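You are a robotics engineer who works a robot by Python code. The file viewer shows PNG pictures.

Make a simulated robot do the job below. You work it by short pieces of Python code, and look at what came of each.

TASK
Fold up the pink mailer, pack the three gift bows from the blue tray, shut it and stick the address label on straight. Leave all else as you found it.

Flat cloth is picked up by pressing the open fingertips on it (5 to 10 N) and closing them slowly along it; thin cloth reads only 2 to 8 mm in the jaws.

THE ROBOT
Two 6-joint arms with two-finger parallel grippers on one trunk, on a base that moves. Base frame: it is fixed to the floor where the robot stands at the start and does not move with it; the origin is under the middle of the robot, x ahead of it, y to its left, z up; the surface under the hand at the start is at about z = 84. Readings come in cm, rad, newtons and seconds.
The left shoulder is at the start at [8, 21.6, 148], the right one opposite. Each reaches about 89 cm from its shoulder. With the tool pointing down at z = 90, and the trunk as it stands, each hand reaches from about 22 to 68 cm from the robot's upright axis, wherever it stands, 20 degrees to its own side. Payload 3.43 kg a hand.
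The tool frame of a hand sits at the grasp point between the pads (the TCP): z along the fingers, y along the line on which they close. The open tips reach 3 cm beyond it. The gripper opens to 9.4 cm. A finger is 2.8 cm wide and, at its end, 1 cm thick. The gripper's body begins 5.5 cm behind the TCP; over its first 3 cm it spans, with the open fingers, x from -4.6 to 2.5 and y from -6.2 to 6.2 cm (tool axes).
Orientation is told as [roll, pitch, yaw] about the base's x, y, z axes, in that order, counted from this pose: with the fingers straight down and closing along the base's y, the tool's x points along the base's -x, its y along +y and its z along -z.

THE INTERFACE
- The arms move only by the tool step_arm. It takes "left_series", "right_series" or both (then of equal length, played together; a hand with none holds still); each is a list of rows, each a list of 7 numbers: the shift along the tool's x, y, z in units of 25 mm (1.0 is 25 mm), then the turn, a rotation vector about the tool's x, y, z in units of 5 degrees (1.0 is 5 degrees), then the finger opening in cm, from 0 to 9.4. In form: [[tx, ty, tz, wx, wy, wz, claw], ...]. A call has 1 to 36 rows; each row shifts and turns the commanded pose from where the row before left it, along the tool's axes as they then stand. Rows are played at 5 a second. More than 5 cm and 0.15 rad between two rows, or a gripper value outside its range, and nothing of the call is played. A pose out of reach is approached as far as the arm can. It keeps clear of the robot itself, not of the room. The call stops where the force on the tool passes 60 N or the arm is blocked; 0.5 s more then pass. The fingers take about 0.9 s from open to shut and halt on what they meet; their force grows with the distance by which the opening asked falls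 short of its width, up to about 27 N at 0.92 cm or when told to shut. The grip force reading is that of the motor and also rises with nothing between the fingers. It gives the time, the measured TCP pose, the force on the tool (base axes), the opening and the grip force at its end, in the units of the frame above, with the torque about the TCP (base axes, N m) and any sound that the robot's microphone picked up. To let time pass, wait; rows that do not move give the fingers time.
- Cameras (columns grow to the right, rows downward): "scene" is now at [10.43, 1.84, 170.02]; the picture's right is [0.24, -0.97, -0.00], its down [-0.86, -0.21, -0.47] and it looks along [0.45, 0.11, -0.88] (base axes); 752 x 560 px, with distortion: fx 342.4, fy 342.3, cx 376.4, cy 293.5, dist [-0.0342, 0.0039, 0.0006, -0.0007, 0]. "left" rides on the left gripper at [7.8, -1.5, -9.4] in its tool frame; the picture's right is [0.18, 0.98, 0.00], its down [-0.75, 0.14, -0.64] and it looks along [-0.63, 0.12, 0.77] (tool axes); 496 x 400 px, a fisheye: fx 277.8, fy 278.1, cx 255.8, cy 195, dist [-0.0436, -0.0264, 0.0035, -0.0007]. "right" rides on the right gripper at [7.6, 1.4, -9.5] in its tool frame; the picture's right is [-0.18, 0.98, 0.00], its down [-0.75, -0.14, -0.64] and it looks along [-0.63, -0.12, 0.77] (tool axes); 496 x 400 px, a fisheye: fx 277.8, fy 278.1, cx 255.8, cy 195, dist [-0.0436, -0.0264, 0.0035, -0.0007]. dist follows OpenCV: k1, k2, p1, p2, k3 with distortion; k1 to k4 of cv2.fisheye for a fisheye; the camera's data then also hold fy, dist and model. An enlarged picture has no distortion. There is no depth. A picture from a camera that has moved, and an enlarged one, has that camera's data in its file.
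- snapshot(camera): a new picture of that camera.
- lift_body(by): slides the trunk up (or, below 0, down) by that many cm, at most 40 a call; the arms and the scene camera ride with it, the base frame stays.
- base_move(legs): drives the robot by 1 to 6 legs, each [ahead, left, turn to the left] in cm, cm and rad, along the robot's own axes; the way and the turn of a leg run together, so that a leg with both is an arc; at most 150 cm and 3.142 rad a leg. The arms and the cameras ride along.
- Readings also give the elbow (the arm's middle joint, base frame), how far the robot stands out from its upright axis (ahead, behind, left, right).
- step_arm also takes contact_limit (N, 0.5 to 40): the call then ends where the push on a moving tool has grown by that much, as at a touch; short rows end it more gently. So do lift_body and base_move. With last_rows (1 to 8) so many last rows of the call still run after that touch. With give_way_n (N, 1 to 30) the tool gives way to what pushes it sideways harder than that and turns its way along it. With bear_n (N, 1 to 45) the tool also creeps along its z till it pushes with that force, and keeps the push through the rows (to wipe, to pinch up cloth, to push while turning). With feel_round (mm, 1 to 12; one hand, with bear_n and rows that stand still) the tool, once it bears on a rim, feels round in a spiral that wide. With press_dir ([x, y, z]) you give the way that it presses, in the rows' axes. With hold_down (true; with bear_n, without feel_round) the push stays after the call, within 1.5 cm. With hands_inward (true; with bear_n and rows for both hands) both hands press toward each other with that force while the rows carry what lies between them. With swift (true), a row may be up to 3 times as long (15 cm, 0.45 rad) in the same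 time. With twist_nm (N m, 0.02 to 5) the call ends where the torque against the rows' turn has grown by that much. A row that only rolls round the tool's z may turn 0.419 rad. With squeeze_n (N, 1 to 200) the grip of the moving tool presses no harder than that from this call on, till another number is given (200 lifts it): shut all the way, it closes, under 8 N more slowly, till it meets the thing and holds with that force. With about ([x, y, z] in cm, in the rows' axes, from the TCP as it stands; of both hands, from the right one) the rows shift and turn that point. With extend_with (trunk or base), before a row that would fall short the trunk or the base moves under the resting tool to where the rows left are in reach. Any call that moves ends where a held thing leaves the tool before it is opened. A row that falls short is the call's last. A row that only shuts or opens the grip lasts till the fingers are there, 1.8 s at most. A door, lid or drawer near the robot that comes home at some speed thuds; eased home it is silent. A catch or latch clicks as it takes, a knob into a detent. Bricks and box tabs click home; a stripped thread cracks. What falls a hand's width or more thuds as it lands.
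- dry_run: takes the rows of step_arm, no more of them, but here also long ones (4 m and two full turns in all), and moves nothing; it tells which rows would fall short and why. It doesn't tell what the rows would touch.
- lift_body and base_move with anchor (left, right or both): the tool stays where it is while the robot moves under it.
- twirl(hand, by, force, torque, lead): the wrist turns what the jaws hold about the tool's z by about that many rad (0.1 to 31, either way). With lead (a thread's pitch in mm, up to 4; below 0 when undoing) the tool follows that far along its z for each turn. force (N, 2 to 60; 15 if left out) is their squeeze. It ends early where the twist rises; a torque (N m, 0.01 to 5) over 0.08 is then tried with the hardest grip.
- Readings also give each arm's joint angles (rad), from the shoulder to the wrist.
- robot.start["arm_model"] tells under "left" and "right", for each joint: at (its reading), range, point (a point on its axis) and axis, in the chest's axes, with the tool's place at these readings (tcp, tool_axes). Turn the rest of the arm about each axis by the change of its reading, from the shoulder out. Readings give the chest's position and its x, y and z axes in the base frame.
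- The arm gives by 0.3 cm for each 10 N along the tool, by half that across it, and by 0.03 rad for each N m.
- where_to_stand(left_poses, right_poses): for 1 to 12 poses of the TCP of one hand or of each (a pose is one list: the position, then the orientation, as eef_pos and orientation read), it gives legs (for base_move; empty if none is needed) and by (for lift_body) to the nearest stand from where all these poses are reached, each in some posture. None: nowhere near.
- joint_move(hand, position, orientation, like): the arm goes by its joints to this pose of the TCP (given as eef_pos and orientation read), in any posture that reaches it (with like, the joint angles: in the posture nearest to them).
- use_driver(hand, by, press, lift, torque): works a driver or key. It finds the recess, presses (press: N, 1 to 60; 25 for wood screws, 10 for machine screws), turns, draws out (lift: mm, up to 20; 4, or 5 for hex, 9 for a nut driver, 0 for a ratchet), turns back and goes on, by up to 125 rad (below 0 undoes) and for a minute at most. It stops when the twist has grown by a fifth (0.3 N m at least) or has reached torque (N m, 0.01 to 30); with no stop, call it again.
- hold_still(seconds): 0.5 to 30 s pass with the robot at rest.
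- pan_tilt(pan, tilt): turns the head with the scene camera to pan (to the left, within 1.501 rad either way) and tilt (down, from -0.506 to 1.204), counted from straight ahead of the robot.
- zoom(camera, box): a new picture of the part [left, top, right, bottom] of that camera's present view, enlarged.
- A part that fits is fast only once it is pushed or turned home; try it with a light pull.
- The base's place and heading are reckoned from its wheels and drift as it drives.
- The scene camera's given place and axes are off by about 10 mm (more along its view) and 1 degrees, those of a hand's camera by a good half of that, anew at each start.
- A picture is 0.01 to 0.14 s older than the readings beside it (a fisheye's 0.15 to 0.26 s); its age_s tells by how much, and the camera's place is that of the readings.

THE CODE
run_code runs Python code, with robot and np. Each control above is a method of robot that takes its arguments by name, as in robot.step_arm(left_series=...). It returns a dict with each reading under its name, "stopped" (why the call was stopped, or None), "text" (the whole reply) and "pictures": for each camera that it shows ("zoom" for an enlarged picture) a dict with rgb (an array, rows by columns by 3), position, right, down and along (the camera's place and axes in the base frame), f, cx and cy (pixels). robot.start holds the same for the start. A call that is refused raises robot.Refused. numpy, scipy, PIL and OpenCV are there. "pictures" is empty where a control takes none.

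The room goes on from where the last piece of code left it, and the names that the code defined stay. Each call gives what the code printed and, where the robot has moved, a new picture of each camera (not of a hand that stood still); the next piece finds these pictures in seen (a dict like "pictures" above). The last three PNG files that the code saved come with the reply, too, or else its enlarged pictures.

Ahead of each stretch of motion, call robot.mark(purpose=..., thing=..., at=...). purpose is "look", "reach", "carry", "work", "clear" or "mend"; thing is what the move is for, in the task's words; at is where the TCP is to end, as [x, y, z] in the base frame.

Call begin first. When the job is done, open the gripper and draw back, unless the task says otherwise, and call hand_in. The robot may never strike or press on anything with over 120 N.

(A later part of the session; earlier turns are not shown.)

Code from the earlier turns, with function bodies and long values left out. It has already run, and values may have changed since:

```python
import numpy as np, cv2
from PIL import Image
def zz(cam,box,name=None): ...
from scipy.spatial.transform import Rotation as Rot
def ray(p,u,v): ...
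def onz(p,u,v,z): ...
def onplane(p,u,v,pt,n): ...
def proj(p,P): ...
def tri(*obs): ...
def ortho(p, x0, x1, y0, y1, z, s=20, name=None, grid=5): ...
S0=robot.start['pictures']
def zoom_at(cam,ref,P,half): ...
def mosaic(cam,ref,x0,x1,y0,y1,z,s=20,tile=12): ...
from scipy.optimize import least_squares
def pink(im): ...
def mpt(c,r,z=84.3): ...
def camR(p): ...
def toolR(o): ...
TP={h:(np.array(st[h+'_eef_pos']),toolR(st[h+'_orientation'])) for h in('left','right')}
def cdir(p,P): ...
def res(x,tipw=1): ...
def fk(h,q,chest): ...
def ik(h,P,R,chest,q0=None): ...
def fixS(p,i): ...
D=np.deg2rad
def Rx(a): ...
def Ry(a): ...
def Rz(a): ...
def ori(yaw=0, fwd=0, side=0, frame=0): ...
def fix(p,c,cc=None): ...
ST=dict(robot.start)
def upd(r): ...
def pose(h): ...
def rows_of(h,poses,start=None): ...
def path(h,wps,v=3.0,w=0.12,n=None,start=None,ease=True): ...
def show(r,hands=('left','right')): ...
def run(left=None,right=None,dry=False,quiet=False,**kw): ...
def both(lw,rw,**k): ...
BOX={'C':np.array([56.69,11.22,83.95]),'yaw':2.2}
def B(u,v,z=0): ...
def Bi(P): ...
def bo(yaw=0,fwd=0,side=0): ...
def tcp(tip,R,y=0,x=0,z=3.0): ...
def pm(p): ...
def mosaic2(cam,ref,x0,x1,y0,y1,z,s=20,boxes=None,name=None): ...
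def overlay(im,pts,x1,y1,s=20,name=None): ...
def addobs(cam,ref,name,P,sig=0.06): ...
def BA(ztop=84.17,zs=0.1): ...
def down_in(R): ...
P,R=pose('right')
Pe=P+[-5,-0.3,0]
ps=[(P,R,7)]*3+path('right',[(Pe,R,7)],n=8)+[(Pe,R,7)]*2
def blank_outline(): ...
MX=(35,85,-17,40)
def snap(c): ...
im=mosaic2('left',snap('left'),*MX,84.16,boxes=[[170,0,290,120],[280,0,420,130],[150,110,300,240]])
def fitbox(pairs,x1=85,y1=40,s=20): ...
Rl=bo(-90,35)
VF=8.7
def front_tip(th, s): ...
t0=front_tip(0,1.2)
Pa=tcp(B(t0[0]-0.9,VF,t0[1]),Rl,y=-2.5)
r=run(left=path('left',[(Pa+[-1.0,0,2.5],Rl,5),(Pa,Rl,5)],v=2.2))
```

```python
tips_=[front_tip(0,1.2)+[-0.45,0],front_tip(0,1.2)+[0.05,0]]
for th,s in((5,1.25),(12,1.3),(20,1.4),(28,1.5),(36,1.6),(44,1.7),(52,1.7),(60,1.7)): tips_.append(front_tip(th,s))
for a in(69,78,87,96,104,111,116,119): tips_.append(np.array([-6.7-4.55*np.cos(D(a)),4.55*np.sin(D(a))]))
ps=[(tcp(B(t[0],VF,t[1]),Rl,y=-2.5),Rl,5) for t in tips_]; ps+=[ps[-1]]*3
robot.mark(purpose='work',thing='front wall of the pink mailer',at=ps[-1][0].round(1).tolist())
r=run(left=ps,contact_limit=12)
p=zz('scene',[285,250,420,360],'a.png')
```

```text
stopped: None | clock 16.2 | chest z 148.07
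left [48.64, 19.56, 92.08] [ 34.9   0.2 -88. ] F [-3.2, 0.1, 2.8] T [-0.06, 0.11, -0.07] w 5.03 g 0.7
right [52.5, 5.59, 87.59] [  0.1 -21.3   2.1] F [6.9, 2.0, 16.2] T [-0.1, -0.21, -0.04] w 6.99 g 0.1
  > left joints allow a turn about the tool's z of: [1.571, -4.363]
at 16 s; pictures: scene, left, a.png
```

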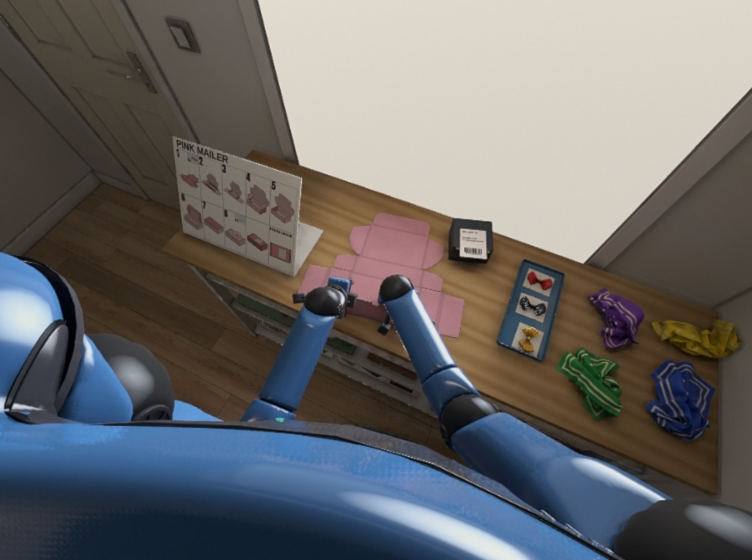

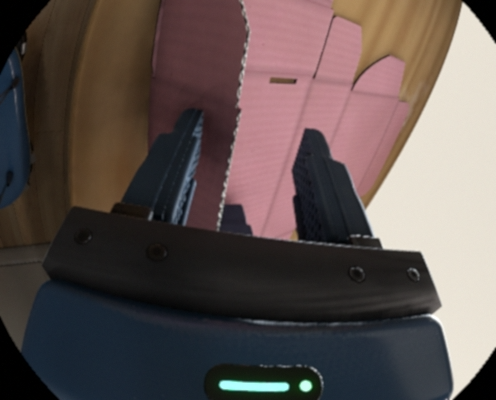

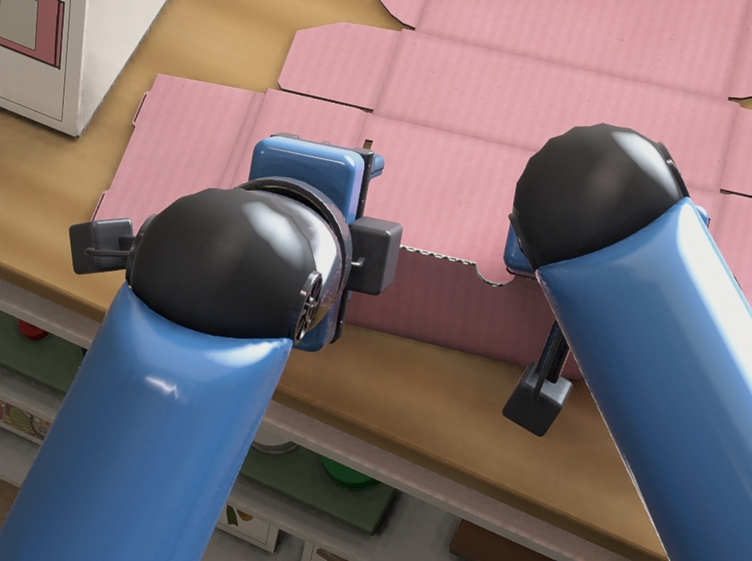

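```python
ANG=dict(F=0,Bk=0,eFL=0,eFR=0,eBL=0,eBR=0,sL=0,sR=0,tL=0,tR=0,iL=0,iR=0,lid=0,dL=0,dR=0,tuck=0)
def hinge(pt,axis,ang):
    Rm=Rot.from_rotvec(np.array(axis,float)*D(ang)).as_matrix(); T=np.eye(4); T[:3,:3]=Rm; T[:3,3]=np.array(pt)-Rm@np.array(pt); return T
def frames(A):
    T={'base':np.eye(4)}
    T['F']=hinge([-6.7,0,0],[0,1,0],A['F']); T['Bk']=hinge([6.7,0,0],[0,-1,0],A['Bk'])
    T['lid']=T['Bk']@hinge([13.0,0,0],[0,-1,0],A['lid']); T['tuck']=T['lid']@hinge([25.98,0,0],[0,-1,0],A['tuck'])
    for n,s in(('L',1),('R',-1)):
        T['eF'+n]=T['F']@hinge([0,s*10.58,0],[s,0,0],A['eF'+n]); T['eB'+n]=T['Bk']@hinge([0,s*10.58,0],[s,0,0],A['eB'+n])
        T['s'+n]=hinge([0,s*10.85,0],[s,0,0],A['s'+n]); T['t'+n]=T['s'+n]@hinge([0,s*17.2,0],[s,0,0],A['t'+n]); T['i'+n]=T['t'+n]@hinge([0,s*17.85,0],[s,0,0],A['i'+n])
        T['d'+n]=T['lid']@hinge([0,s*9.7,0],[s,0,0],A['d'+n])
    return T
POLY={'base':[[(-6.7,-10.85),(6.7,-10.85),(6.7,10.85),(-6.7,10.85)]]+[[(a*3.5-1.37,b*10.2-.22),(a*3.5+1.37,b*10.2-.22),(a*3.5+1.37,b*10.2+.22),(a*3.5-1.37,b*10.2+.22)] for a in(1,-1) for b in(1,-1)],
'F':[[(-6.7,-10.58),(-12.98,-10.58),(-12.98,-1.05),(-11.95,0),(-12.98,1.05),(-12.98,10.58),(-6.7,10.58)]],'Bk':[[(6.7,-10.58),(13,-10.58),(13,10.58),(6.7,10.58)]],
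'lid':[[(13,-9.7),(25.98,-9.7),(25.98,9.7),(13,9.7)]],'tuck':[[(25.98,-9.2),(29.7,-9.2),(31.0,-8.6),(31.6,-7.3),(31.6,7.3),(31.0,8.6),(29.7,9.2),(25.98,9.2)]]}
for n,s in(('L',1),('R',-1)):
    for e,q in(('eF',-1),('eB',1)): POLY[e+n]=[[(q*a,s*b) for a,b in((6.95,10.58),(6.98,16.3),(7.35,16.7),(11.22,16.7),(12.48,14.3),(12.72,10.58))]]
    POLY['s'+n]=[[(a,s*b) for a,b in((-6.78,10.85),(-6.78,17.2),(6.78,17.2),(6.78,10.85))]]
    POLY['t'+n]=[[(a,s*b) for a,b in((-6.4,17.2),(-6.4,17.85),(6.4,17.85),(6.4,17.2))]]
    POLY['i'+n]=[[(a,s*b) for a,b in((-6.4,17.85),(-6.08,23.9),(-4.8,23.9),(-4.6,24.2),(-2.4,24.2),(-2.2,23.9),(2.2,23.9),(2.4,24.2),(4.6,24.2),(4.8,23.9),(6.08,23.9),(6.4,17.85))]]
    POLY['d'+n]=[[(a,s*b) for a,b in((13.25,9.7),(13.5,10.6),(14.5,12.0),(16.3,13.6),(18.7,15.1),(23.4,15.1),(25.2,9.7))]]
def mp(part,u,v,w=0,A=None):   # a point of a panel (flat-blank coordinates) in the base frame
    q=frames(A or ANG)[part]@np.array([u,v,w,1.]); return B(*q[:3])
def wire(p,cam,name=None,A=None,parts=None,scale=1,col=(0,255,0)):
    q=fix(p,cam); im=np.ascontiguousarray(cv2.resize(p['rgb'],None,fx=scale,fy=scale,interpolation=cv2.INTER_CUBIC)); T=frames(A or ANG)
    for k,pl in POLY.items():
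        if parts and k not in parts: continue
        for poly in pl:
            poly=np.array(poly,float); pts=np.concatenate([np.linspace(a,b,8) for a,b in zip(poly,np.roll(poly,-1,0))])
            W=np.array([B(*(T[k]@np.array([a,b,0,1]))[:3]) for a,b in pts])
            ok=(W-q['position'])@q['along']>0.5; uv=(proj(q,W)+.5)*scale-.5
            for i in range(len(uv)-1):
                if ok[i] and ok[i+1] and np.abs(uv[i:i+2]).max()<5000: cv2.line(im,tuple((uv[i]*8).astype(int).tolist()),tuple((uv[i+1]*8).astype(int).tolist()),col,1,cv2.LINE_AA,3)
    if name: Image.fromarray(im).save(name)
    return im
def fit(obs,free,pose_free=True,verbose=True):
    # obs: (picture, camera, part, u, v, px, py)
    def f(x):
        if pose_free: BOX['C']=np.array([x[0],x[1],BOX['C'][2]]); BOX['yaw']=x[2]
        ANG.update(dict(zip(free,x[3:]))); r=[]
        for p,c,part,u,v,a,b in obs:
            o,d=ray(fix(p,c),a,b); w=mp(part,u,v)-o; r+=list(w-d*(w@d))
        return np.array(r+[1e-4*(x[i]-x0[i]) for i in range(len(x))])
    x0=np.array([*BOX['C'][:2],BOX['yaw'],*[ANG[k] for k in free]],float)
    s=least_squares(f,x0); r=f(s.x)[:3*len(obs)].reshape(-1,3)
    if verbose: print('C',BOX['C'].round(2),'yaw',round(BOX['yaw'],2),{k:round(float(ANG[k]),1) for k in free},'res',np.linalg.norm(r,axis=1).round(2))
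p2=zz('scene',[335,200,470,345],'b.png'); pl=zz('left',[130,0,430,230],'c.png')
fit([(p,'scene','iL',6.05,23.9,158,74),(p,'scene','Bk',13,10.58,402,30),(p,'scene','Bk',13,-10.58,742,100),(p,'scene','sL',6.78,17.2,267,89),(p,'scene','F',-12.98,1.05,476,263)],['F'])
wire(p,'scene','a.png'); wire(p2,'scene','b.png'); wire(pl,'left','c.png',scale=2);
```

```text
C [53.36 11.05 84.16] yaw 0.35 {'F': 115.0} res [0.03 0.15 0.12 0.05 0.14]
at 16 s; pictures: a.png, b.png, c.png
```

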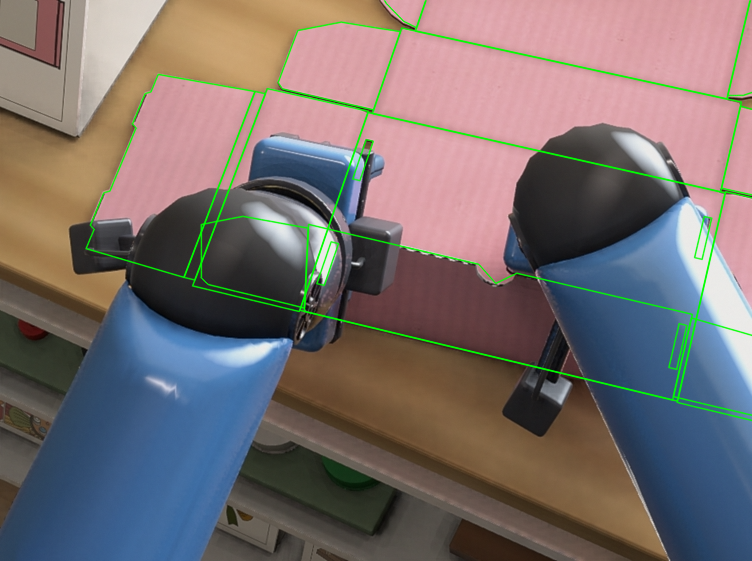

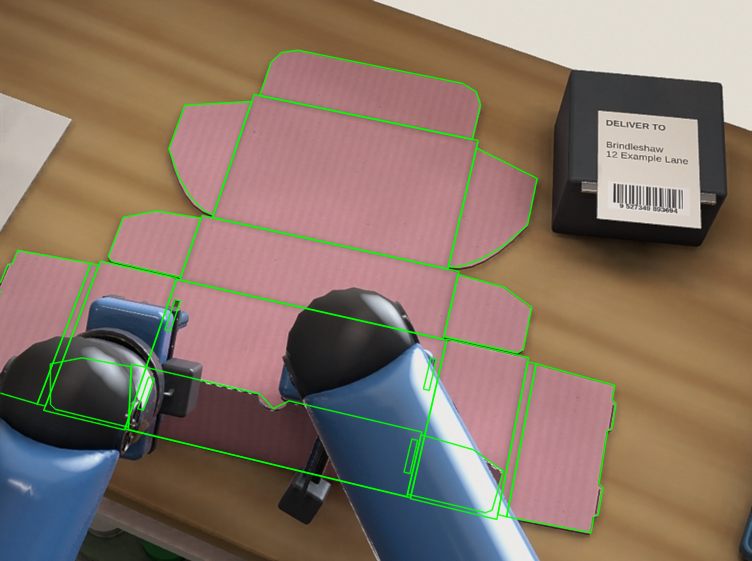

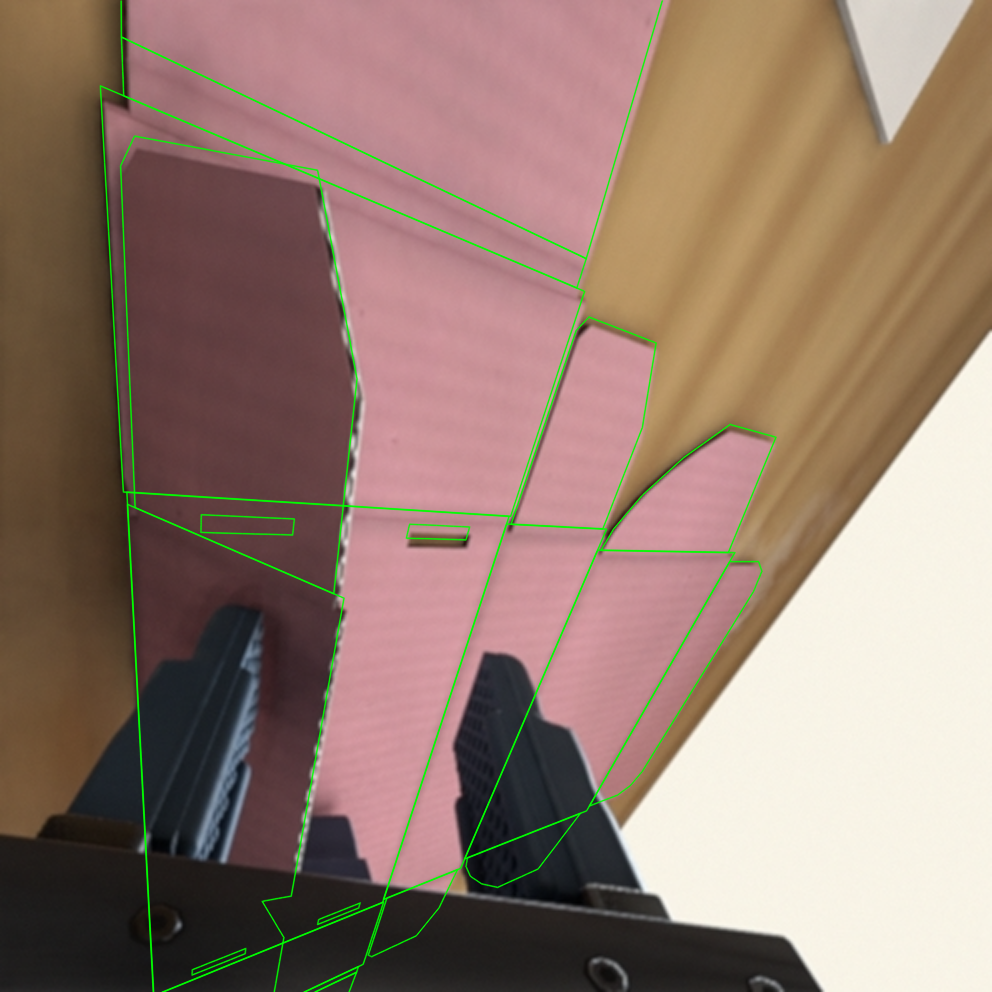

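```python
Rl=bo(-90,35)
Pb=tcp(B(-6.7-2.9,VF,4.1),Rl,y=-2.5)
robot.mark(purpose='clear',thing='front wall of the pink mailer',at=Pb.round(1).tolist())
r=run(left=path('left',[(tcp(B(-6.7,VF,4.5),Rl,y=-2.5),Rl,5),(Pb,Rl,5)],n=6))
p=zz('scene',[285,250,420,360]); pl=zz('left',[130,0,430,230])
wire(p,'scene','a.png',A={**ANG,'F':90}); wire(pl,'left','c.png',scale=2,A={**ANG,'F':90});
```

```text
stopped: None | clock 17.8 | chest z 148.02
left [44.16, 19.88, 92.09] [ 35.4  -0.1 -89.6] F [0.1, -0.4, -0.2] T [0.01, -0.01, 0.01] w 5.04 g 0.0
right [52.51, 5.59, 87.59] [  0.1 -21.1   2.1] F [5.0, 0.9, 16.3] T [-0.09, -0.12, -0.12] w 6.99 g 0.1
  > left joints allow a turn about the tool's z of: [1.396, -4.363]
at 18 s; pictures: scene, left, a.png, c.png
```

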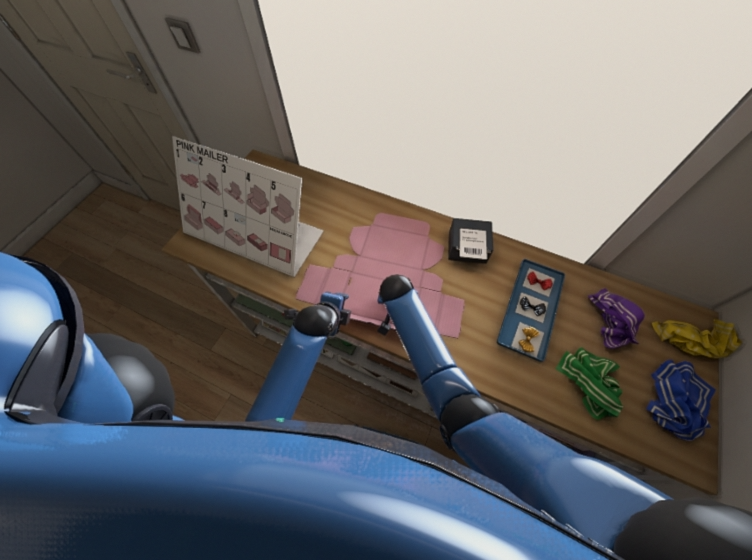

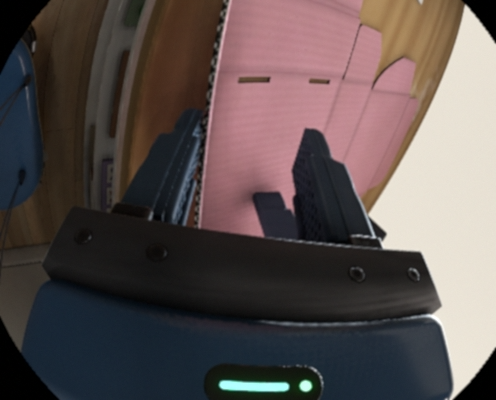

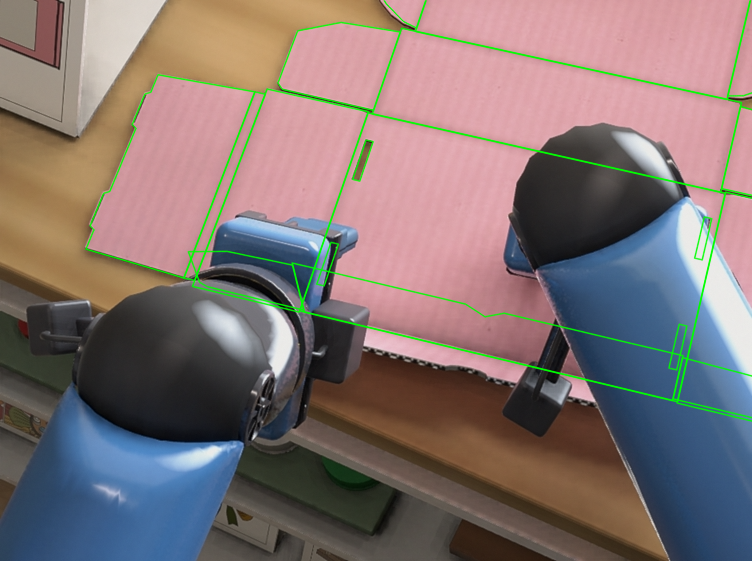

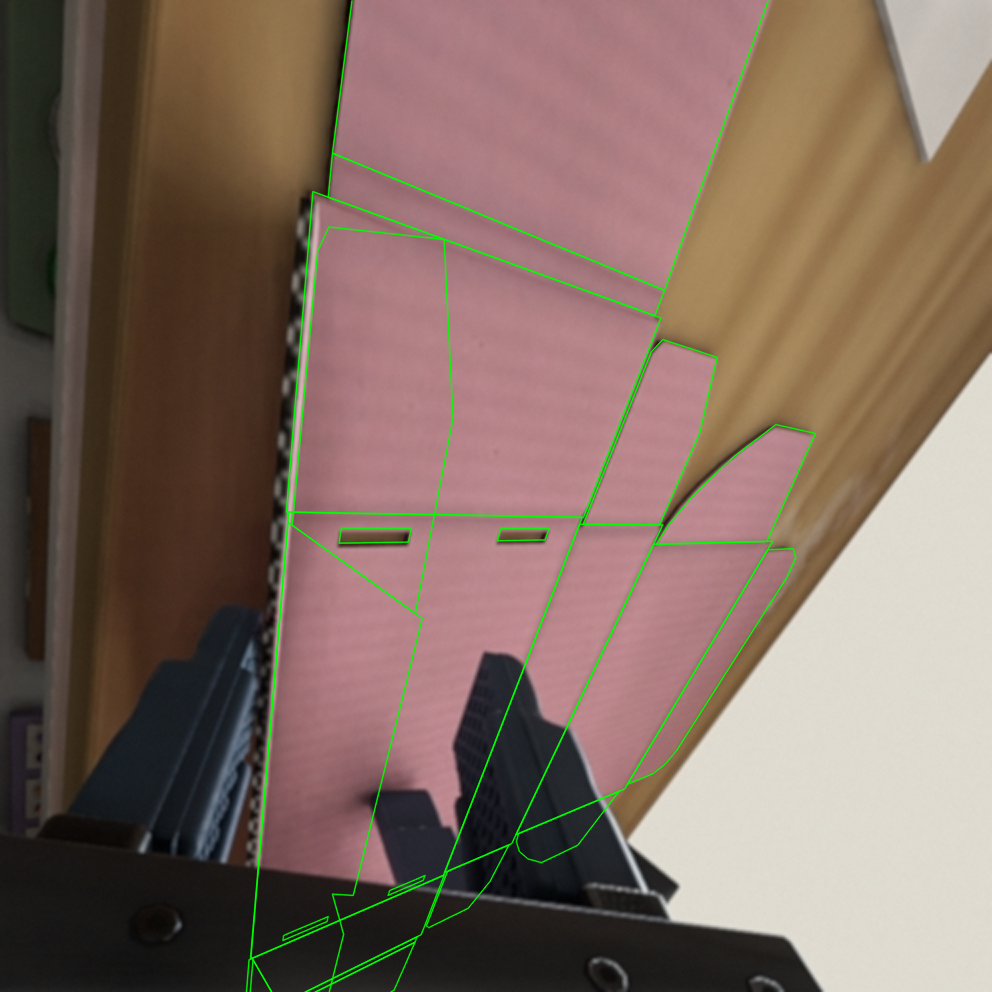

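```python
ANG['F']=57
Rh=bo(0,20)
Ph=tcp(B(1.6,-5.0,0),Rh,x=1.3)
P,R=pose('right')
robot.mark(purpose='reach',thing='base of the pink mailer',at=Ph.round(1).tolist())
r=run(right=path('right',[(P+[0.1,0,1.0],Rh,7.5),(Ph+[-0.3,0,1.0],Rh,8),(Ph+[0,0,0.25],Rh,8)],n=6))
P,R=pose('right')
robot.mark(purpose='work',thing='base of the pink mailer',at=Ph.round(1).tolist())
r=run(right=[(P,R,8)]*3,bear_n=25,press_dir=down_in(R),hold_down=True)
p=zz('scene',[285,250,420,360]); wire(p,'scene','a.png');
```

```text
stopped: None | clock 19.3 | chest z 148.05
left [43.78, 19.66, 92.11] [ 35.4   0.  -89.5] F [0.2, -0.7, -0.1] T [0.0, 0.01, 0.02] w 5.04 g 0.1
right [54.78, 5.78, 87.6] [  0.  -19.    0.9] F [-5.1, -1.5, 16.5] T [-0.07, 0.19, -0.01] w 7.99 g 0.0
  > right joints allow a turn about the tool's z of: [2.269, -3.665]
stopped: None | clock 20.1 | chest z 148.04
left [43.79, 19.66, 92.1] [ 35.4   0.  -89.5] F [1.0, 0.1, 0.8] T [0.01, 0.02, -0.04] w 5.04 g 0.1
right [54.81, 5.79, 87.59] [ -0.1 -19.    0.7] F [-7.5, -4.4, 26.1] T [-0.19, 0.34, -0.06] w 7.99 g 0.0
  > right joints allow a turn about the tool's z of: [2.269, -3.665]
at 20 s; pictures: scene, right, a.png
```

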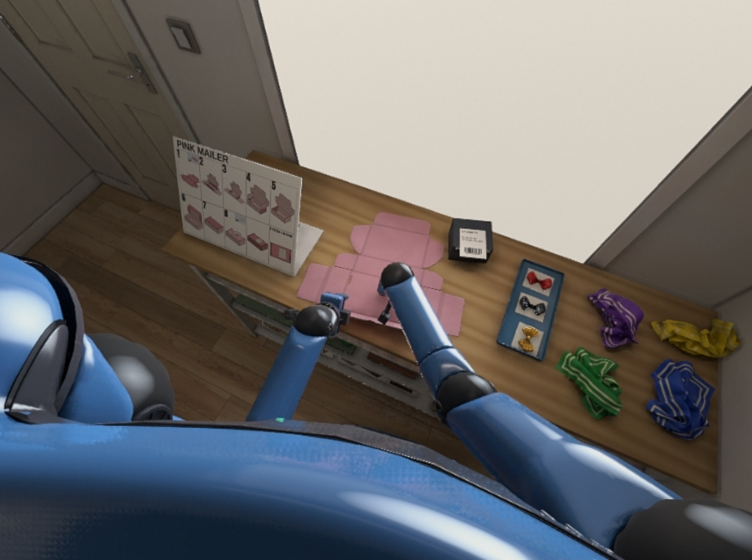

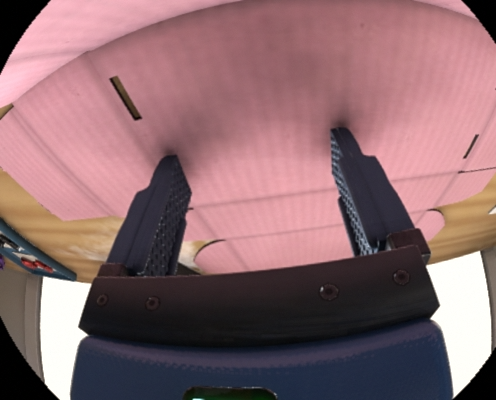

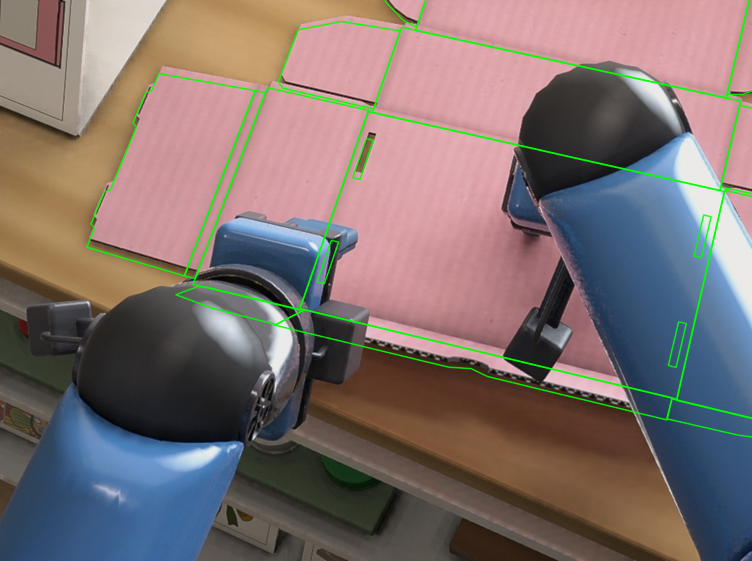

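```python
fit([(p,'scene','iL',6.05,23.9,162,67),(p,'scene','iL',-6.08,23.9,89,241),(p,'scene','Bk',13,10.58,403,25),(p,'scene','Bk',13,-10.58,743,95),(p,'scene','base',3.5,10.2,366,153),(p,'scene','F',-12.98,1.05,453,356)],['F'])
s=robot.snapshot(camera='left'); print(s.keys()); print(s['text'])
```

```text
C [53.74 10.97 84.16] yaw 0.33 {'F': 59.3} res [0.11 0.05 0.19 0.06 0.03 0.03]
dict_keys(['stopped', 'text', 'taken', 'pictures'])
taken
at 20 s; pictures: none, as the robot has not moved
```

```python
MOUNT={}
for h in('left','right'):
    t,R=TP[h]; MOUNT[h]=(R.T@(S0[h]['position']-t),R.T@camR(S0[h]))
def settle(h):
    p=snap(h); R=camR(p)@MOUNT[h][1].T; R=Rot.from_matrix(R).as_matrix(); P=p['position']-R@MOUNT[h][0]
    ST[h+'_eef_pos']=P.round(3).tolist(); ST[h+'_orientation']=Rot.from_matrix(R@np.diag([-1,1,-1.])).as_euler('xyz').tolist()
    return p
settle('left'); print(ST['left_eef_pos'],np.rad2deg(ST['left_orientation']))
Rl=bo(-90,35); VF=8.3
def ftip(a,rad=4.8): return tcp(B(-6.7-rad*np.cos(D(a)),VF,rad*np.sin(D(a))+0.15*max(0,(a-110)/40)),Rl,y=-2.5)
ps=path('left',[(ftip(a),Rl,5) for a in(70,90,110,130,142,151)],n=12); ps+=[ps[-1]]*3
robot.mark(purpose='work',thing='front wall of the pink mailer',at=ps[-1][0].round(1).tolist())
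r=run(left=ps)
pl=zz('left',[130,0,430,230]); p=zz('scene',[285,250,420,360])
ANG['F']=152
wire(p,'scene','a.png'); wire(pl,'left','b.png',scale=2);
```

```text
[43.868, 19.577, 92.378] [ 35.48804852  -0.09556008 -89.84059255]
stopped: stopped in row 12 (right hand): the force on the tool passed its limit at 72 N (the readings are from after the stop); the commanded pose is now the measured one | clock 22.9 | chest z 148.09
left [51.4, 19.56, 91.2] [ 34.2  -0.3 -90. ] F [-0.9, 1.4, 5.9] T [-0.02, 0.09, 0.03] w 4.96 g 0.0
right [55.16, 5.99, 87.55] [  0.  -19.    0.5] F [1.4, 0.5, 2.6] T [-0.04, -0.03, 0.04] w 8.0 g 0.0
  > left joints allow a turn about the tool's z of: [1.396, -4.363]
  > stops so far: 1, the hardest at 72 N
  > stopped in row 12 (right hand): the force on the tool passed its limit at 72 N (the readings are from after the stop); the commanded pose is now the measured one
at 23 s; hardest force stop 72 N; pictures: scene, right, left, a.png, b.png
```

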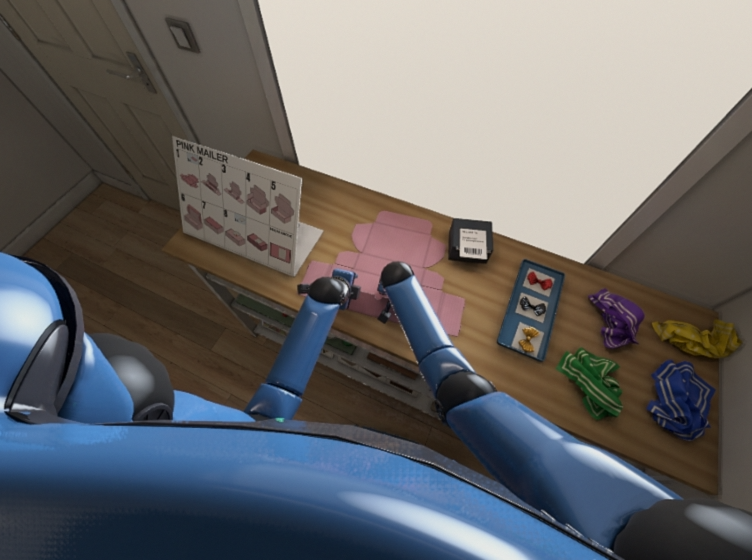

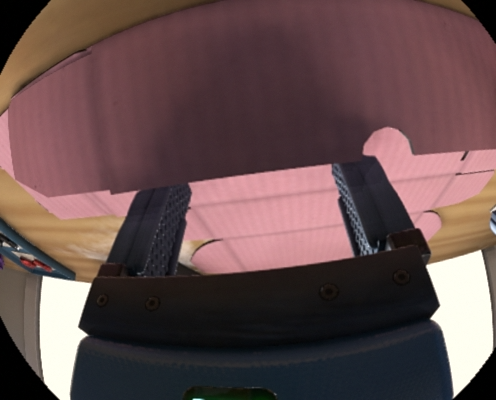

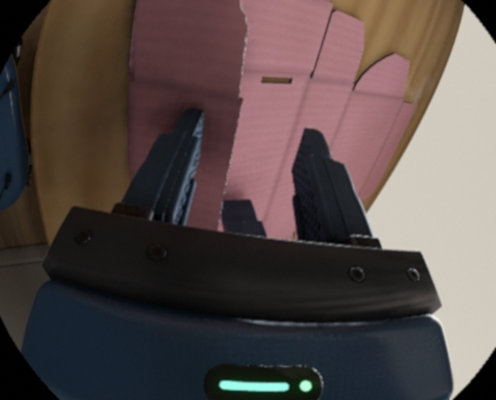

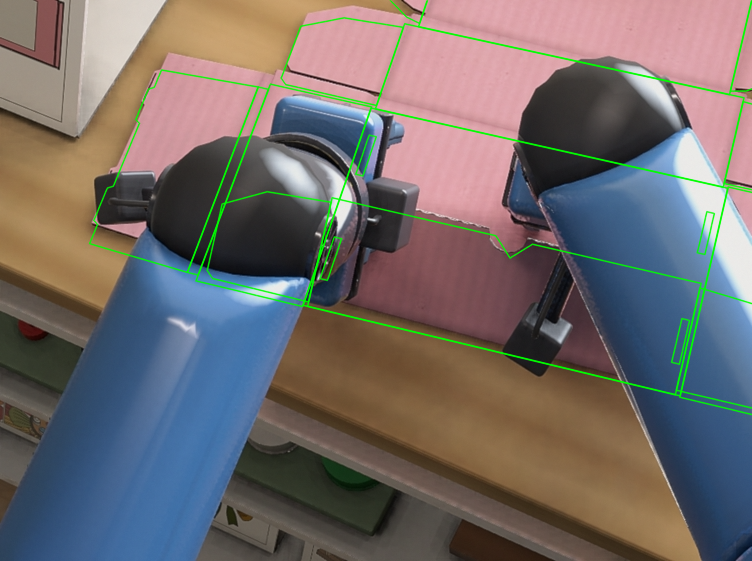

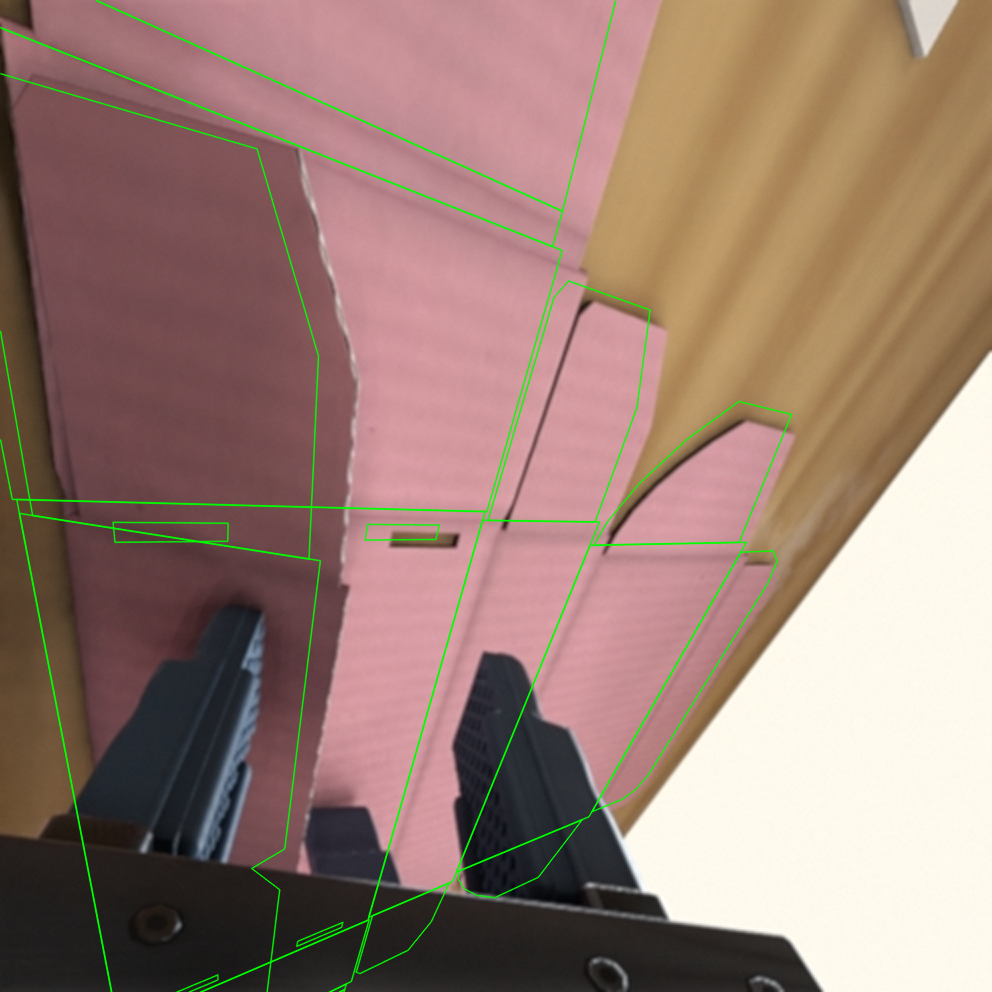

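```python
settle('left'); pr0=settle('right'); pr=zz('right',[100,80,440,260])
fit([(p,'scene','iL',6.05,23.9,169,53),(p,'scene','iL',-6.08,23.9,93,223),(p,'scene','Bk',13,10.58,410,15),(p,'scene','Bk',13,-10.58,746,94),(p,'scene','F',-12.98,1.05,490,233),(p,'scene','F',-12.98,-1.05,526,241),
     (pl,'left','base',3.5,10.2,424/2,541/2),(pl,'left','F',-12.98,10.58,349/2,586/2),(pl,'left','eFL',-11.22,16.7,300/2,148/2)],['F'])
P,R=pose('right'); print('right finger near edge',[Bi(P+R@[1.4,4,z]).round(2) for z in(3,1,0,-1,-2,-3)])
print('wall edge',Bi(mp('F',-12.98,-1.5)).round(2))
P,R=pose('left'); print('left tip',Bi(P+R@[0,-2.48,3]).round(2))
wire(pr,'right','a.png',scale=2); wire(pl,'left','b.png',scale=2);
```

```text
C [54.31 11.04 84.16] yaw -1.17 {'F': 133.3} res [0.06 0.07 0.19 0.17 0.1  0.06 0.24 0.14 0.13]
right finger near edge [array([ 0.31, -1.03,  0.26]), array([-0.34, -1.05,  2.15]), array([-0.67, -1.06,  3.09]), array([-1.  , -1.08,  4.03]), array([-1.33, -1.09,  4.98]), array([-1.66, -1.1 ,  5.92])]
wall edge [-2.4  -1.5   4.57]
left tip [-3.43  8.19  3.36]
at 23 s; pictures: a.png, b.png
```

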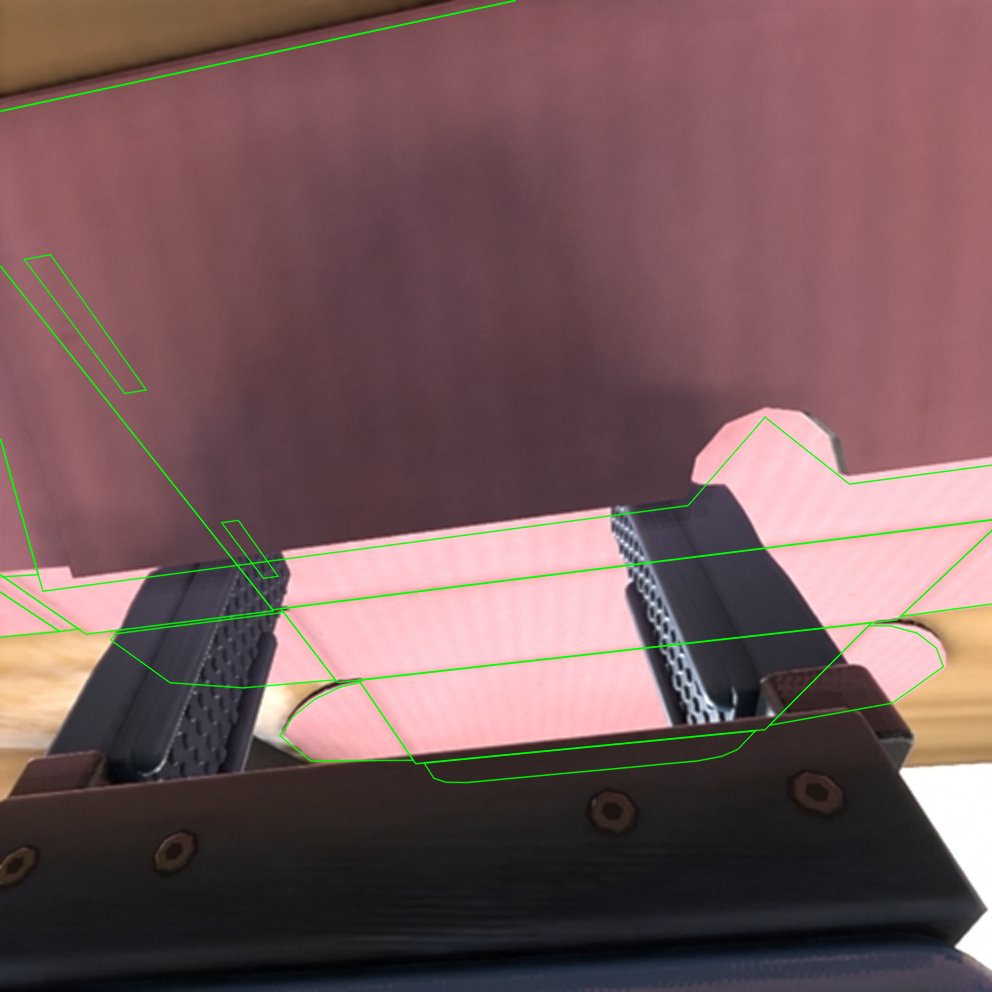

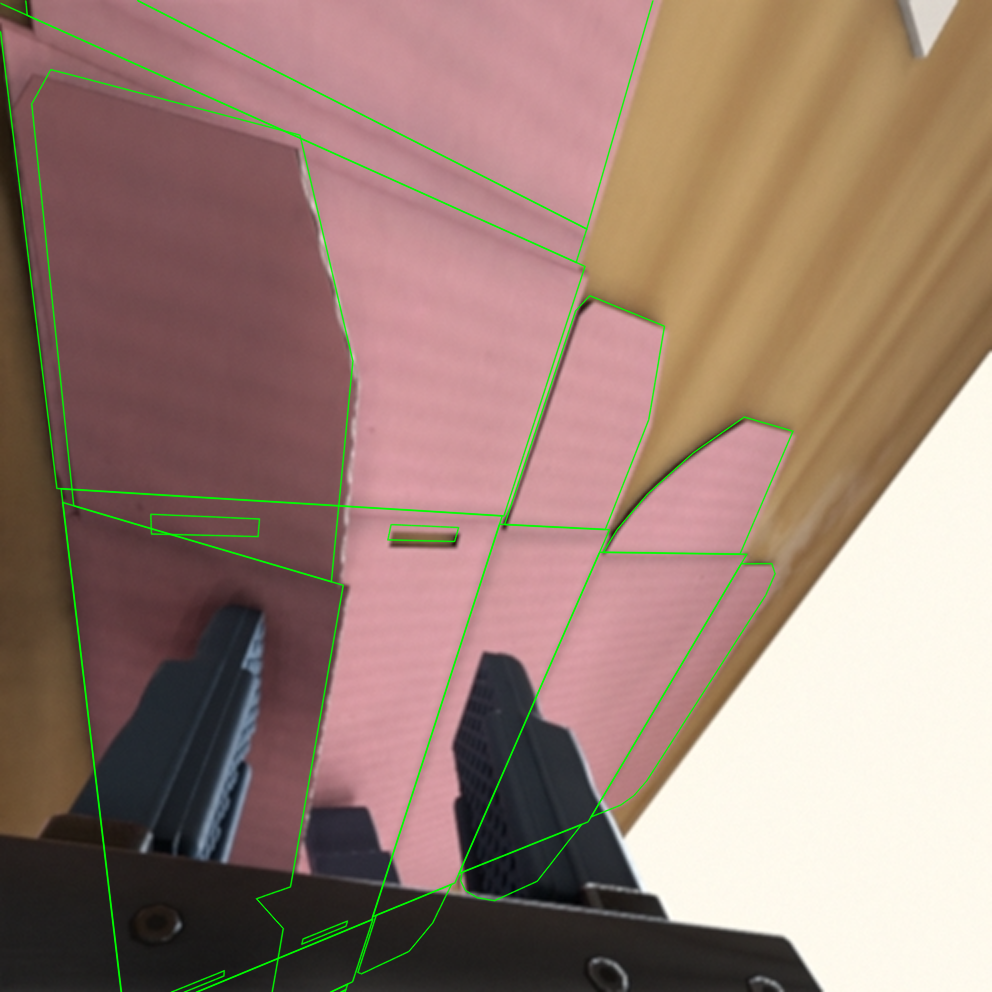

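```python
P,R=pose('left'); t=Bi(P+R@[0,-2.48,3]); a0=np.rad2deg(np.arctan2(t[2],-(t[0]+6.7))); rad=np.hypot(t[0]+6.7,t[2])
def dtip(a,rad=rad): return Rz(BOX['yaw'])@np.array([-6.7-rad*np.cos(D(a))-t[0],0,rad*np.sin(D(a))-t[2]])
Pr,Rr=pose('right')
ps=[(P,R,5)]+[(P+dtip(a),R,5) for a in np.linspace(a0,152,6)[1:]]; ps+=[ps[-1]]*4
robot.mark(purpose='work',thing='front wall of the pink mailer',at=ps[-1][0].round(1).tolist())
r=run(left=ps,right=[(Pr+[0,0,-0.15],Rr,8),(Pr+[0,0,-0.3],Rr,8)],contact_limit=20)
settle('left'); pl=zz('left',[130,0,430,230]); ANG['F']=150; wire(pl,'left','b.png',scale=2)
P,R=pose('left'); print('left tip',Bi(P+R@[0,-2.48,3]).round(2))
```

```text
stopped: None | clock 25.2 | chest z 148.03
left [51.92, 19.55, 90.43] [ 34.3  -0.1 -89.9] F [-7.3, 3.4, 17.4] T [-0.01, 0.47, -0.06] w 4.94 g 0.0
right [55.12, 5.98, 87.54] [  0.  -19.8   0.5] F [3.6, -1.1, 7.5] T [-0.06, -0.08, -0.01] w 7.99 g 0.0
  > left joints allow a turn about the tool's z of: [1.396, -3.142]
  > right joints allow a turn about the tool's z of: [2.269, -3.665]
  > stops so far: 1, the hardest at 72 N
left tip [-2.92  8.28  2.67]
at 26 s; pictures: scene, left, b.png
```

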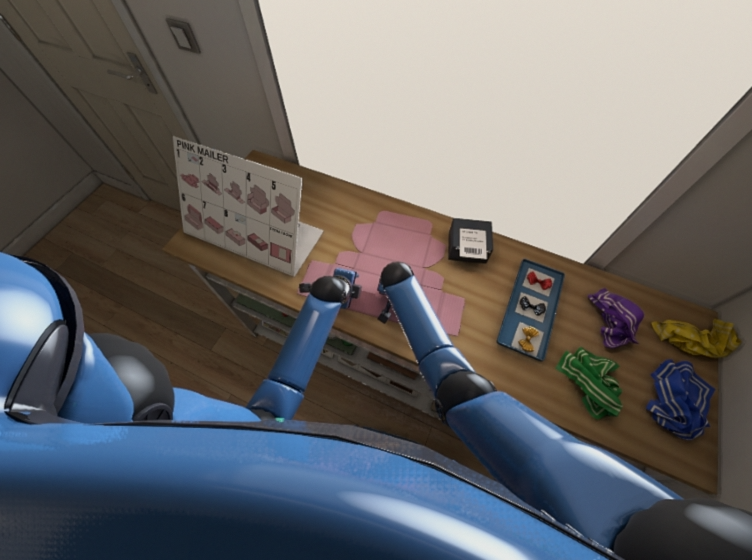

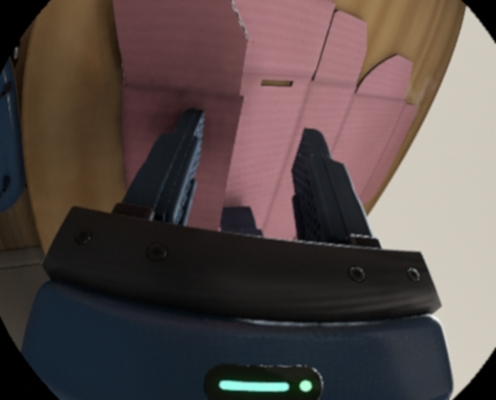

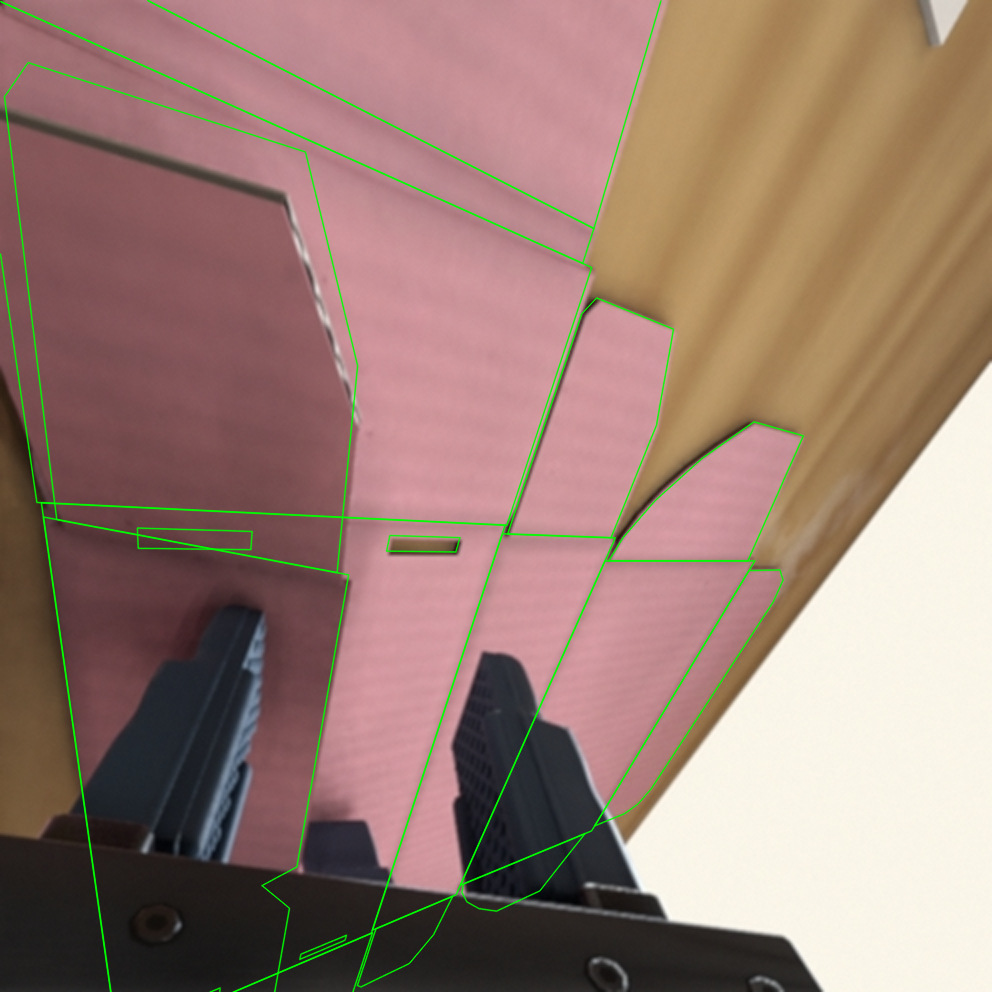

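```python
P,R=pose('left'); Pc=P+np.array([0.13,-0.05,-0.42])   # commanded pose under the present load
Rl=bo(-90,35)
def ftip2(u,z): return tcp(B(u,8.3,z),Rl,y=-2.5)
ps=path('left',[(ftip2(-3.6,3.6),Rl,5),(ftip2(-5.6,4.7),Rl,5),(ftip2(-8.6,5.2),Rl,5)],n=8,start=(Pc,R))
robot.mark(purpose='clear',thing='front wall of the pink mailer',at=ps[-1][0].round(1).tolist())
r=upd(robot.step_arm(left_series=rows_of('left',ps,start=(Pc,R)))); show(r)
settle('left'); print(ps[-1][0],pose('left')[0])
pl=zz('left',[130,0,430,230]); p=zz('scene',[285,250,420,360]); ANG['F']=90
wire(p,'scene','a.png'); wire(pl,'left','b.png',scale=2);
```

```text
stopped: None | clock 28.4 | chest z 147.85
left [46.29, 19.64, 92.77] [ 35.3   0.1 -90.8] F [1.1, -0.3, 0.9] T [-0.01, 0.03, -0.02] w 4.98 g 0.0
right [55.14, 5.98, 87.54] [ -0.1 -19.1   0.6] F [-0.1, 0.5, 12.0] T [-0.07, 0.03, -0.02] w 7.99 g 0.0
  > left joints allow a turn about the tool's z of: [1.396, -4.538]
  > stops so far: 1, the hardest at 72 N
[46.20801839 19.50524165 93.25139722] [46.286 19.5   92.835]
at 28 s; pictures: scene, left, a.png, b.png
```

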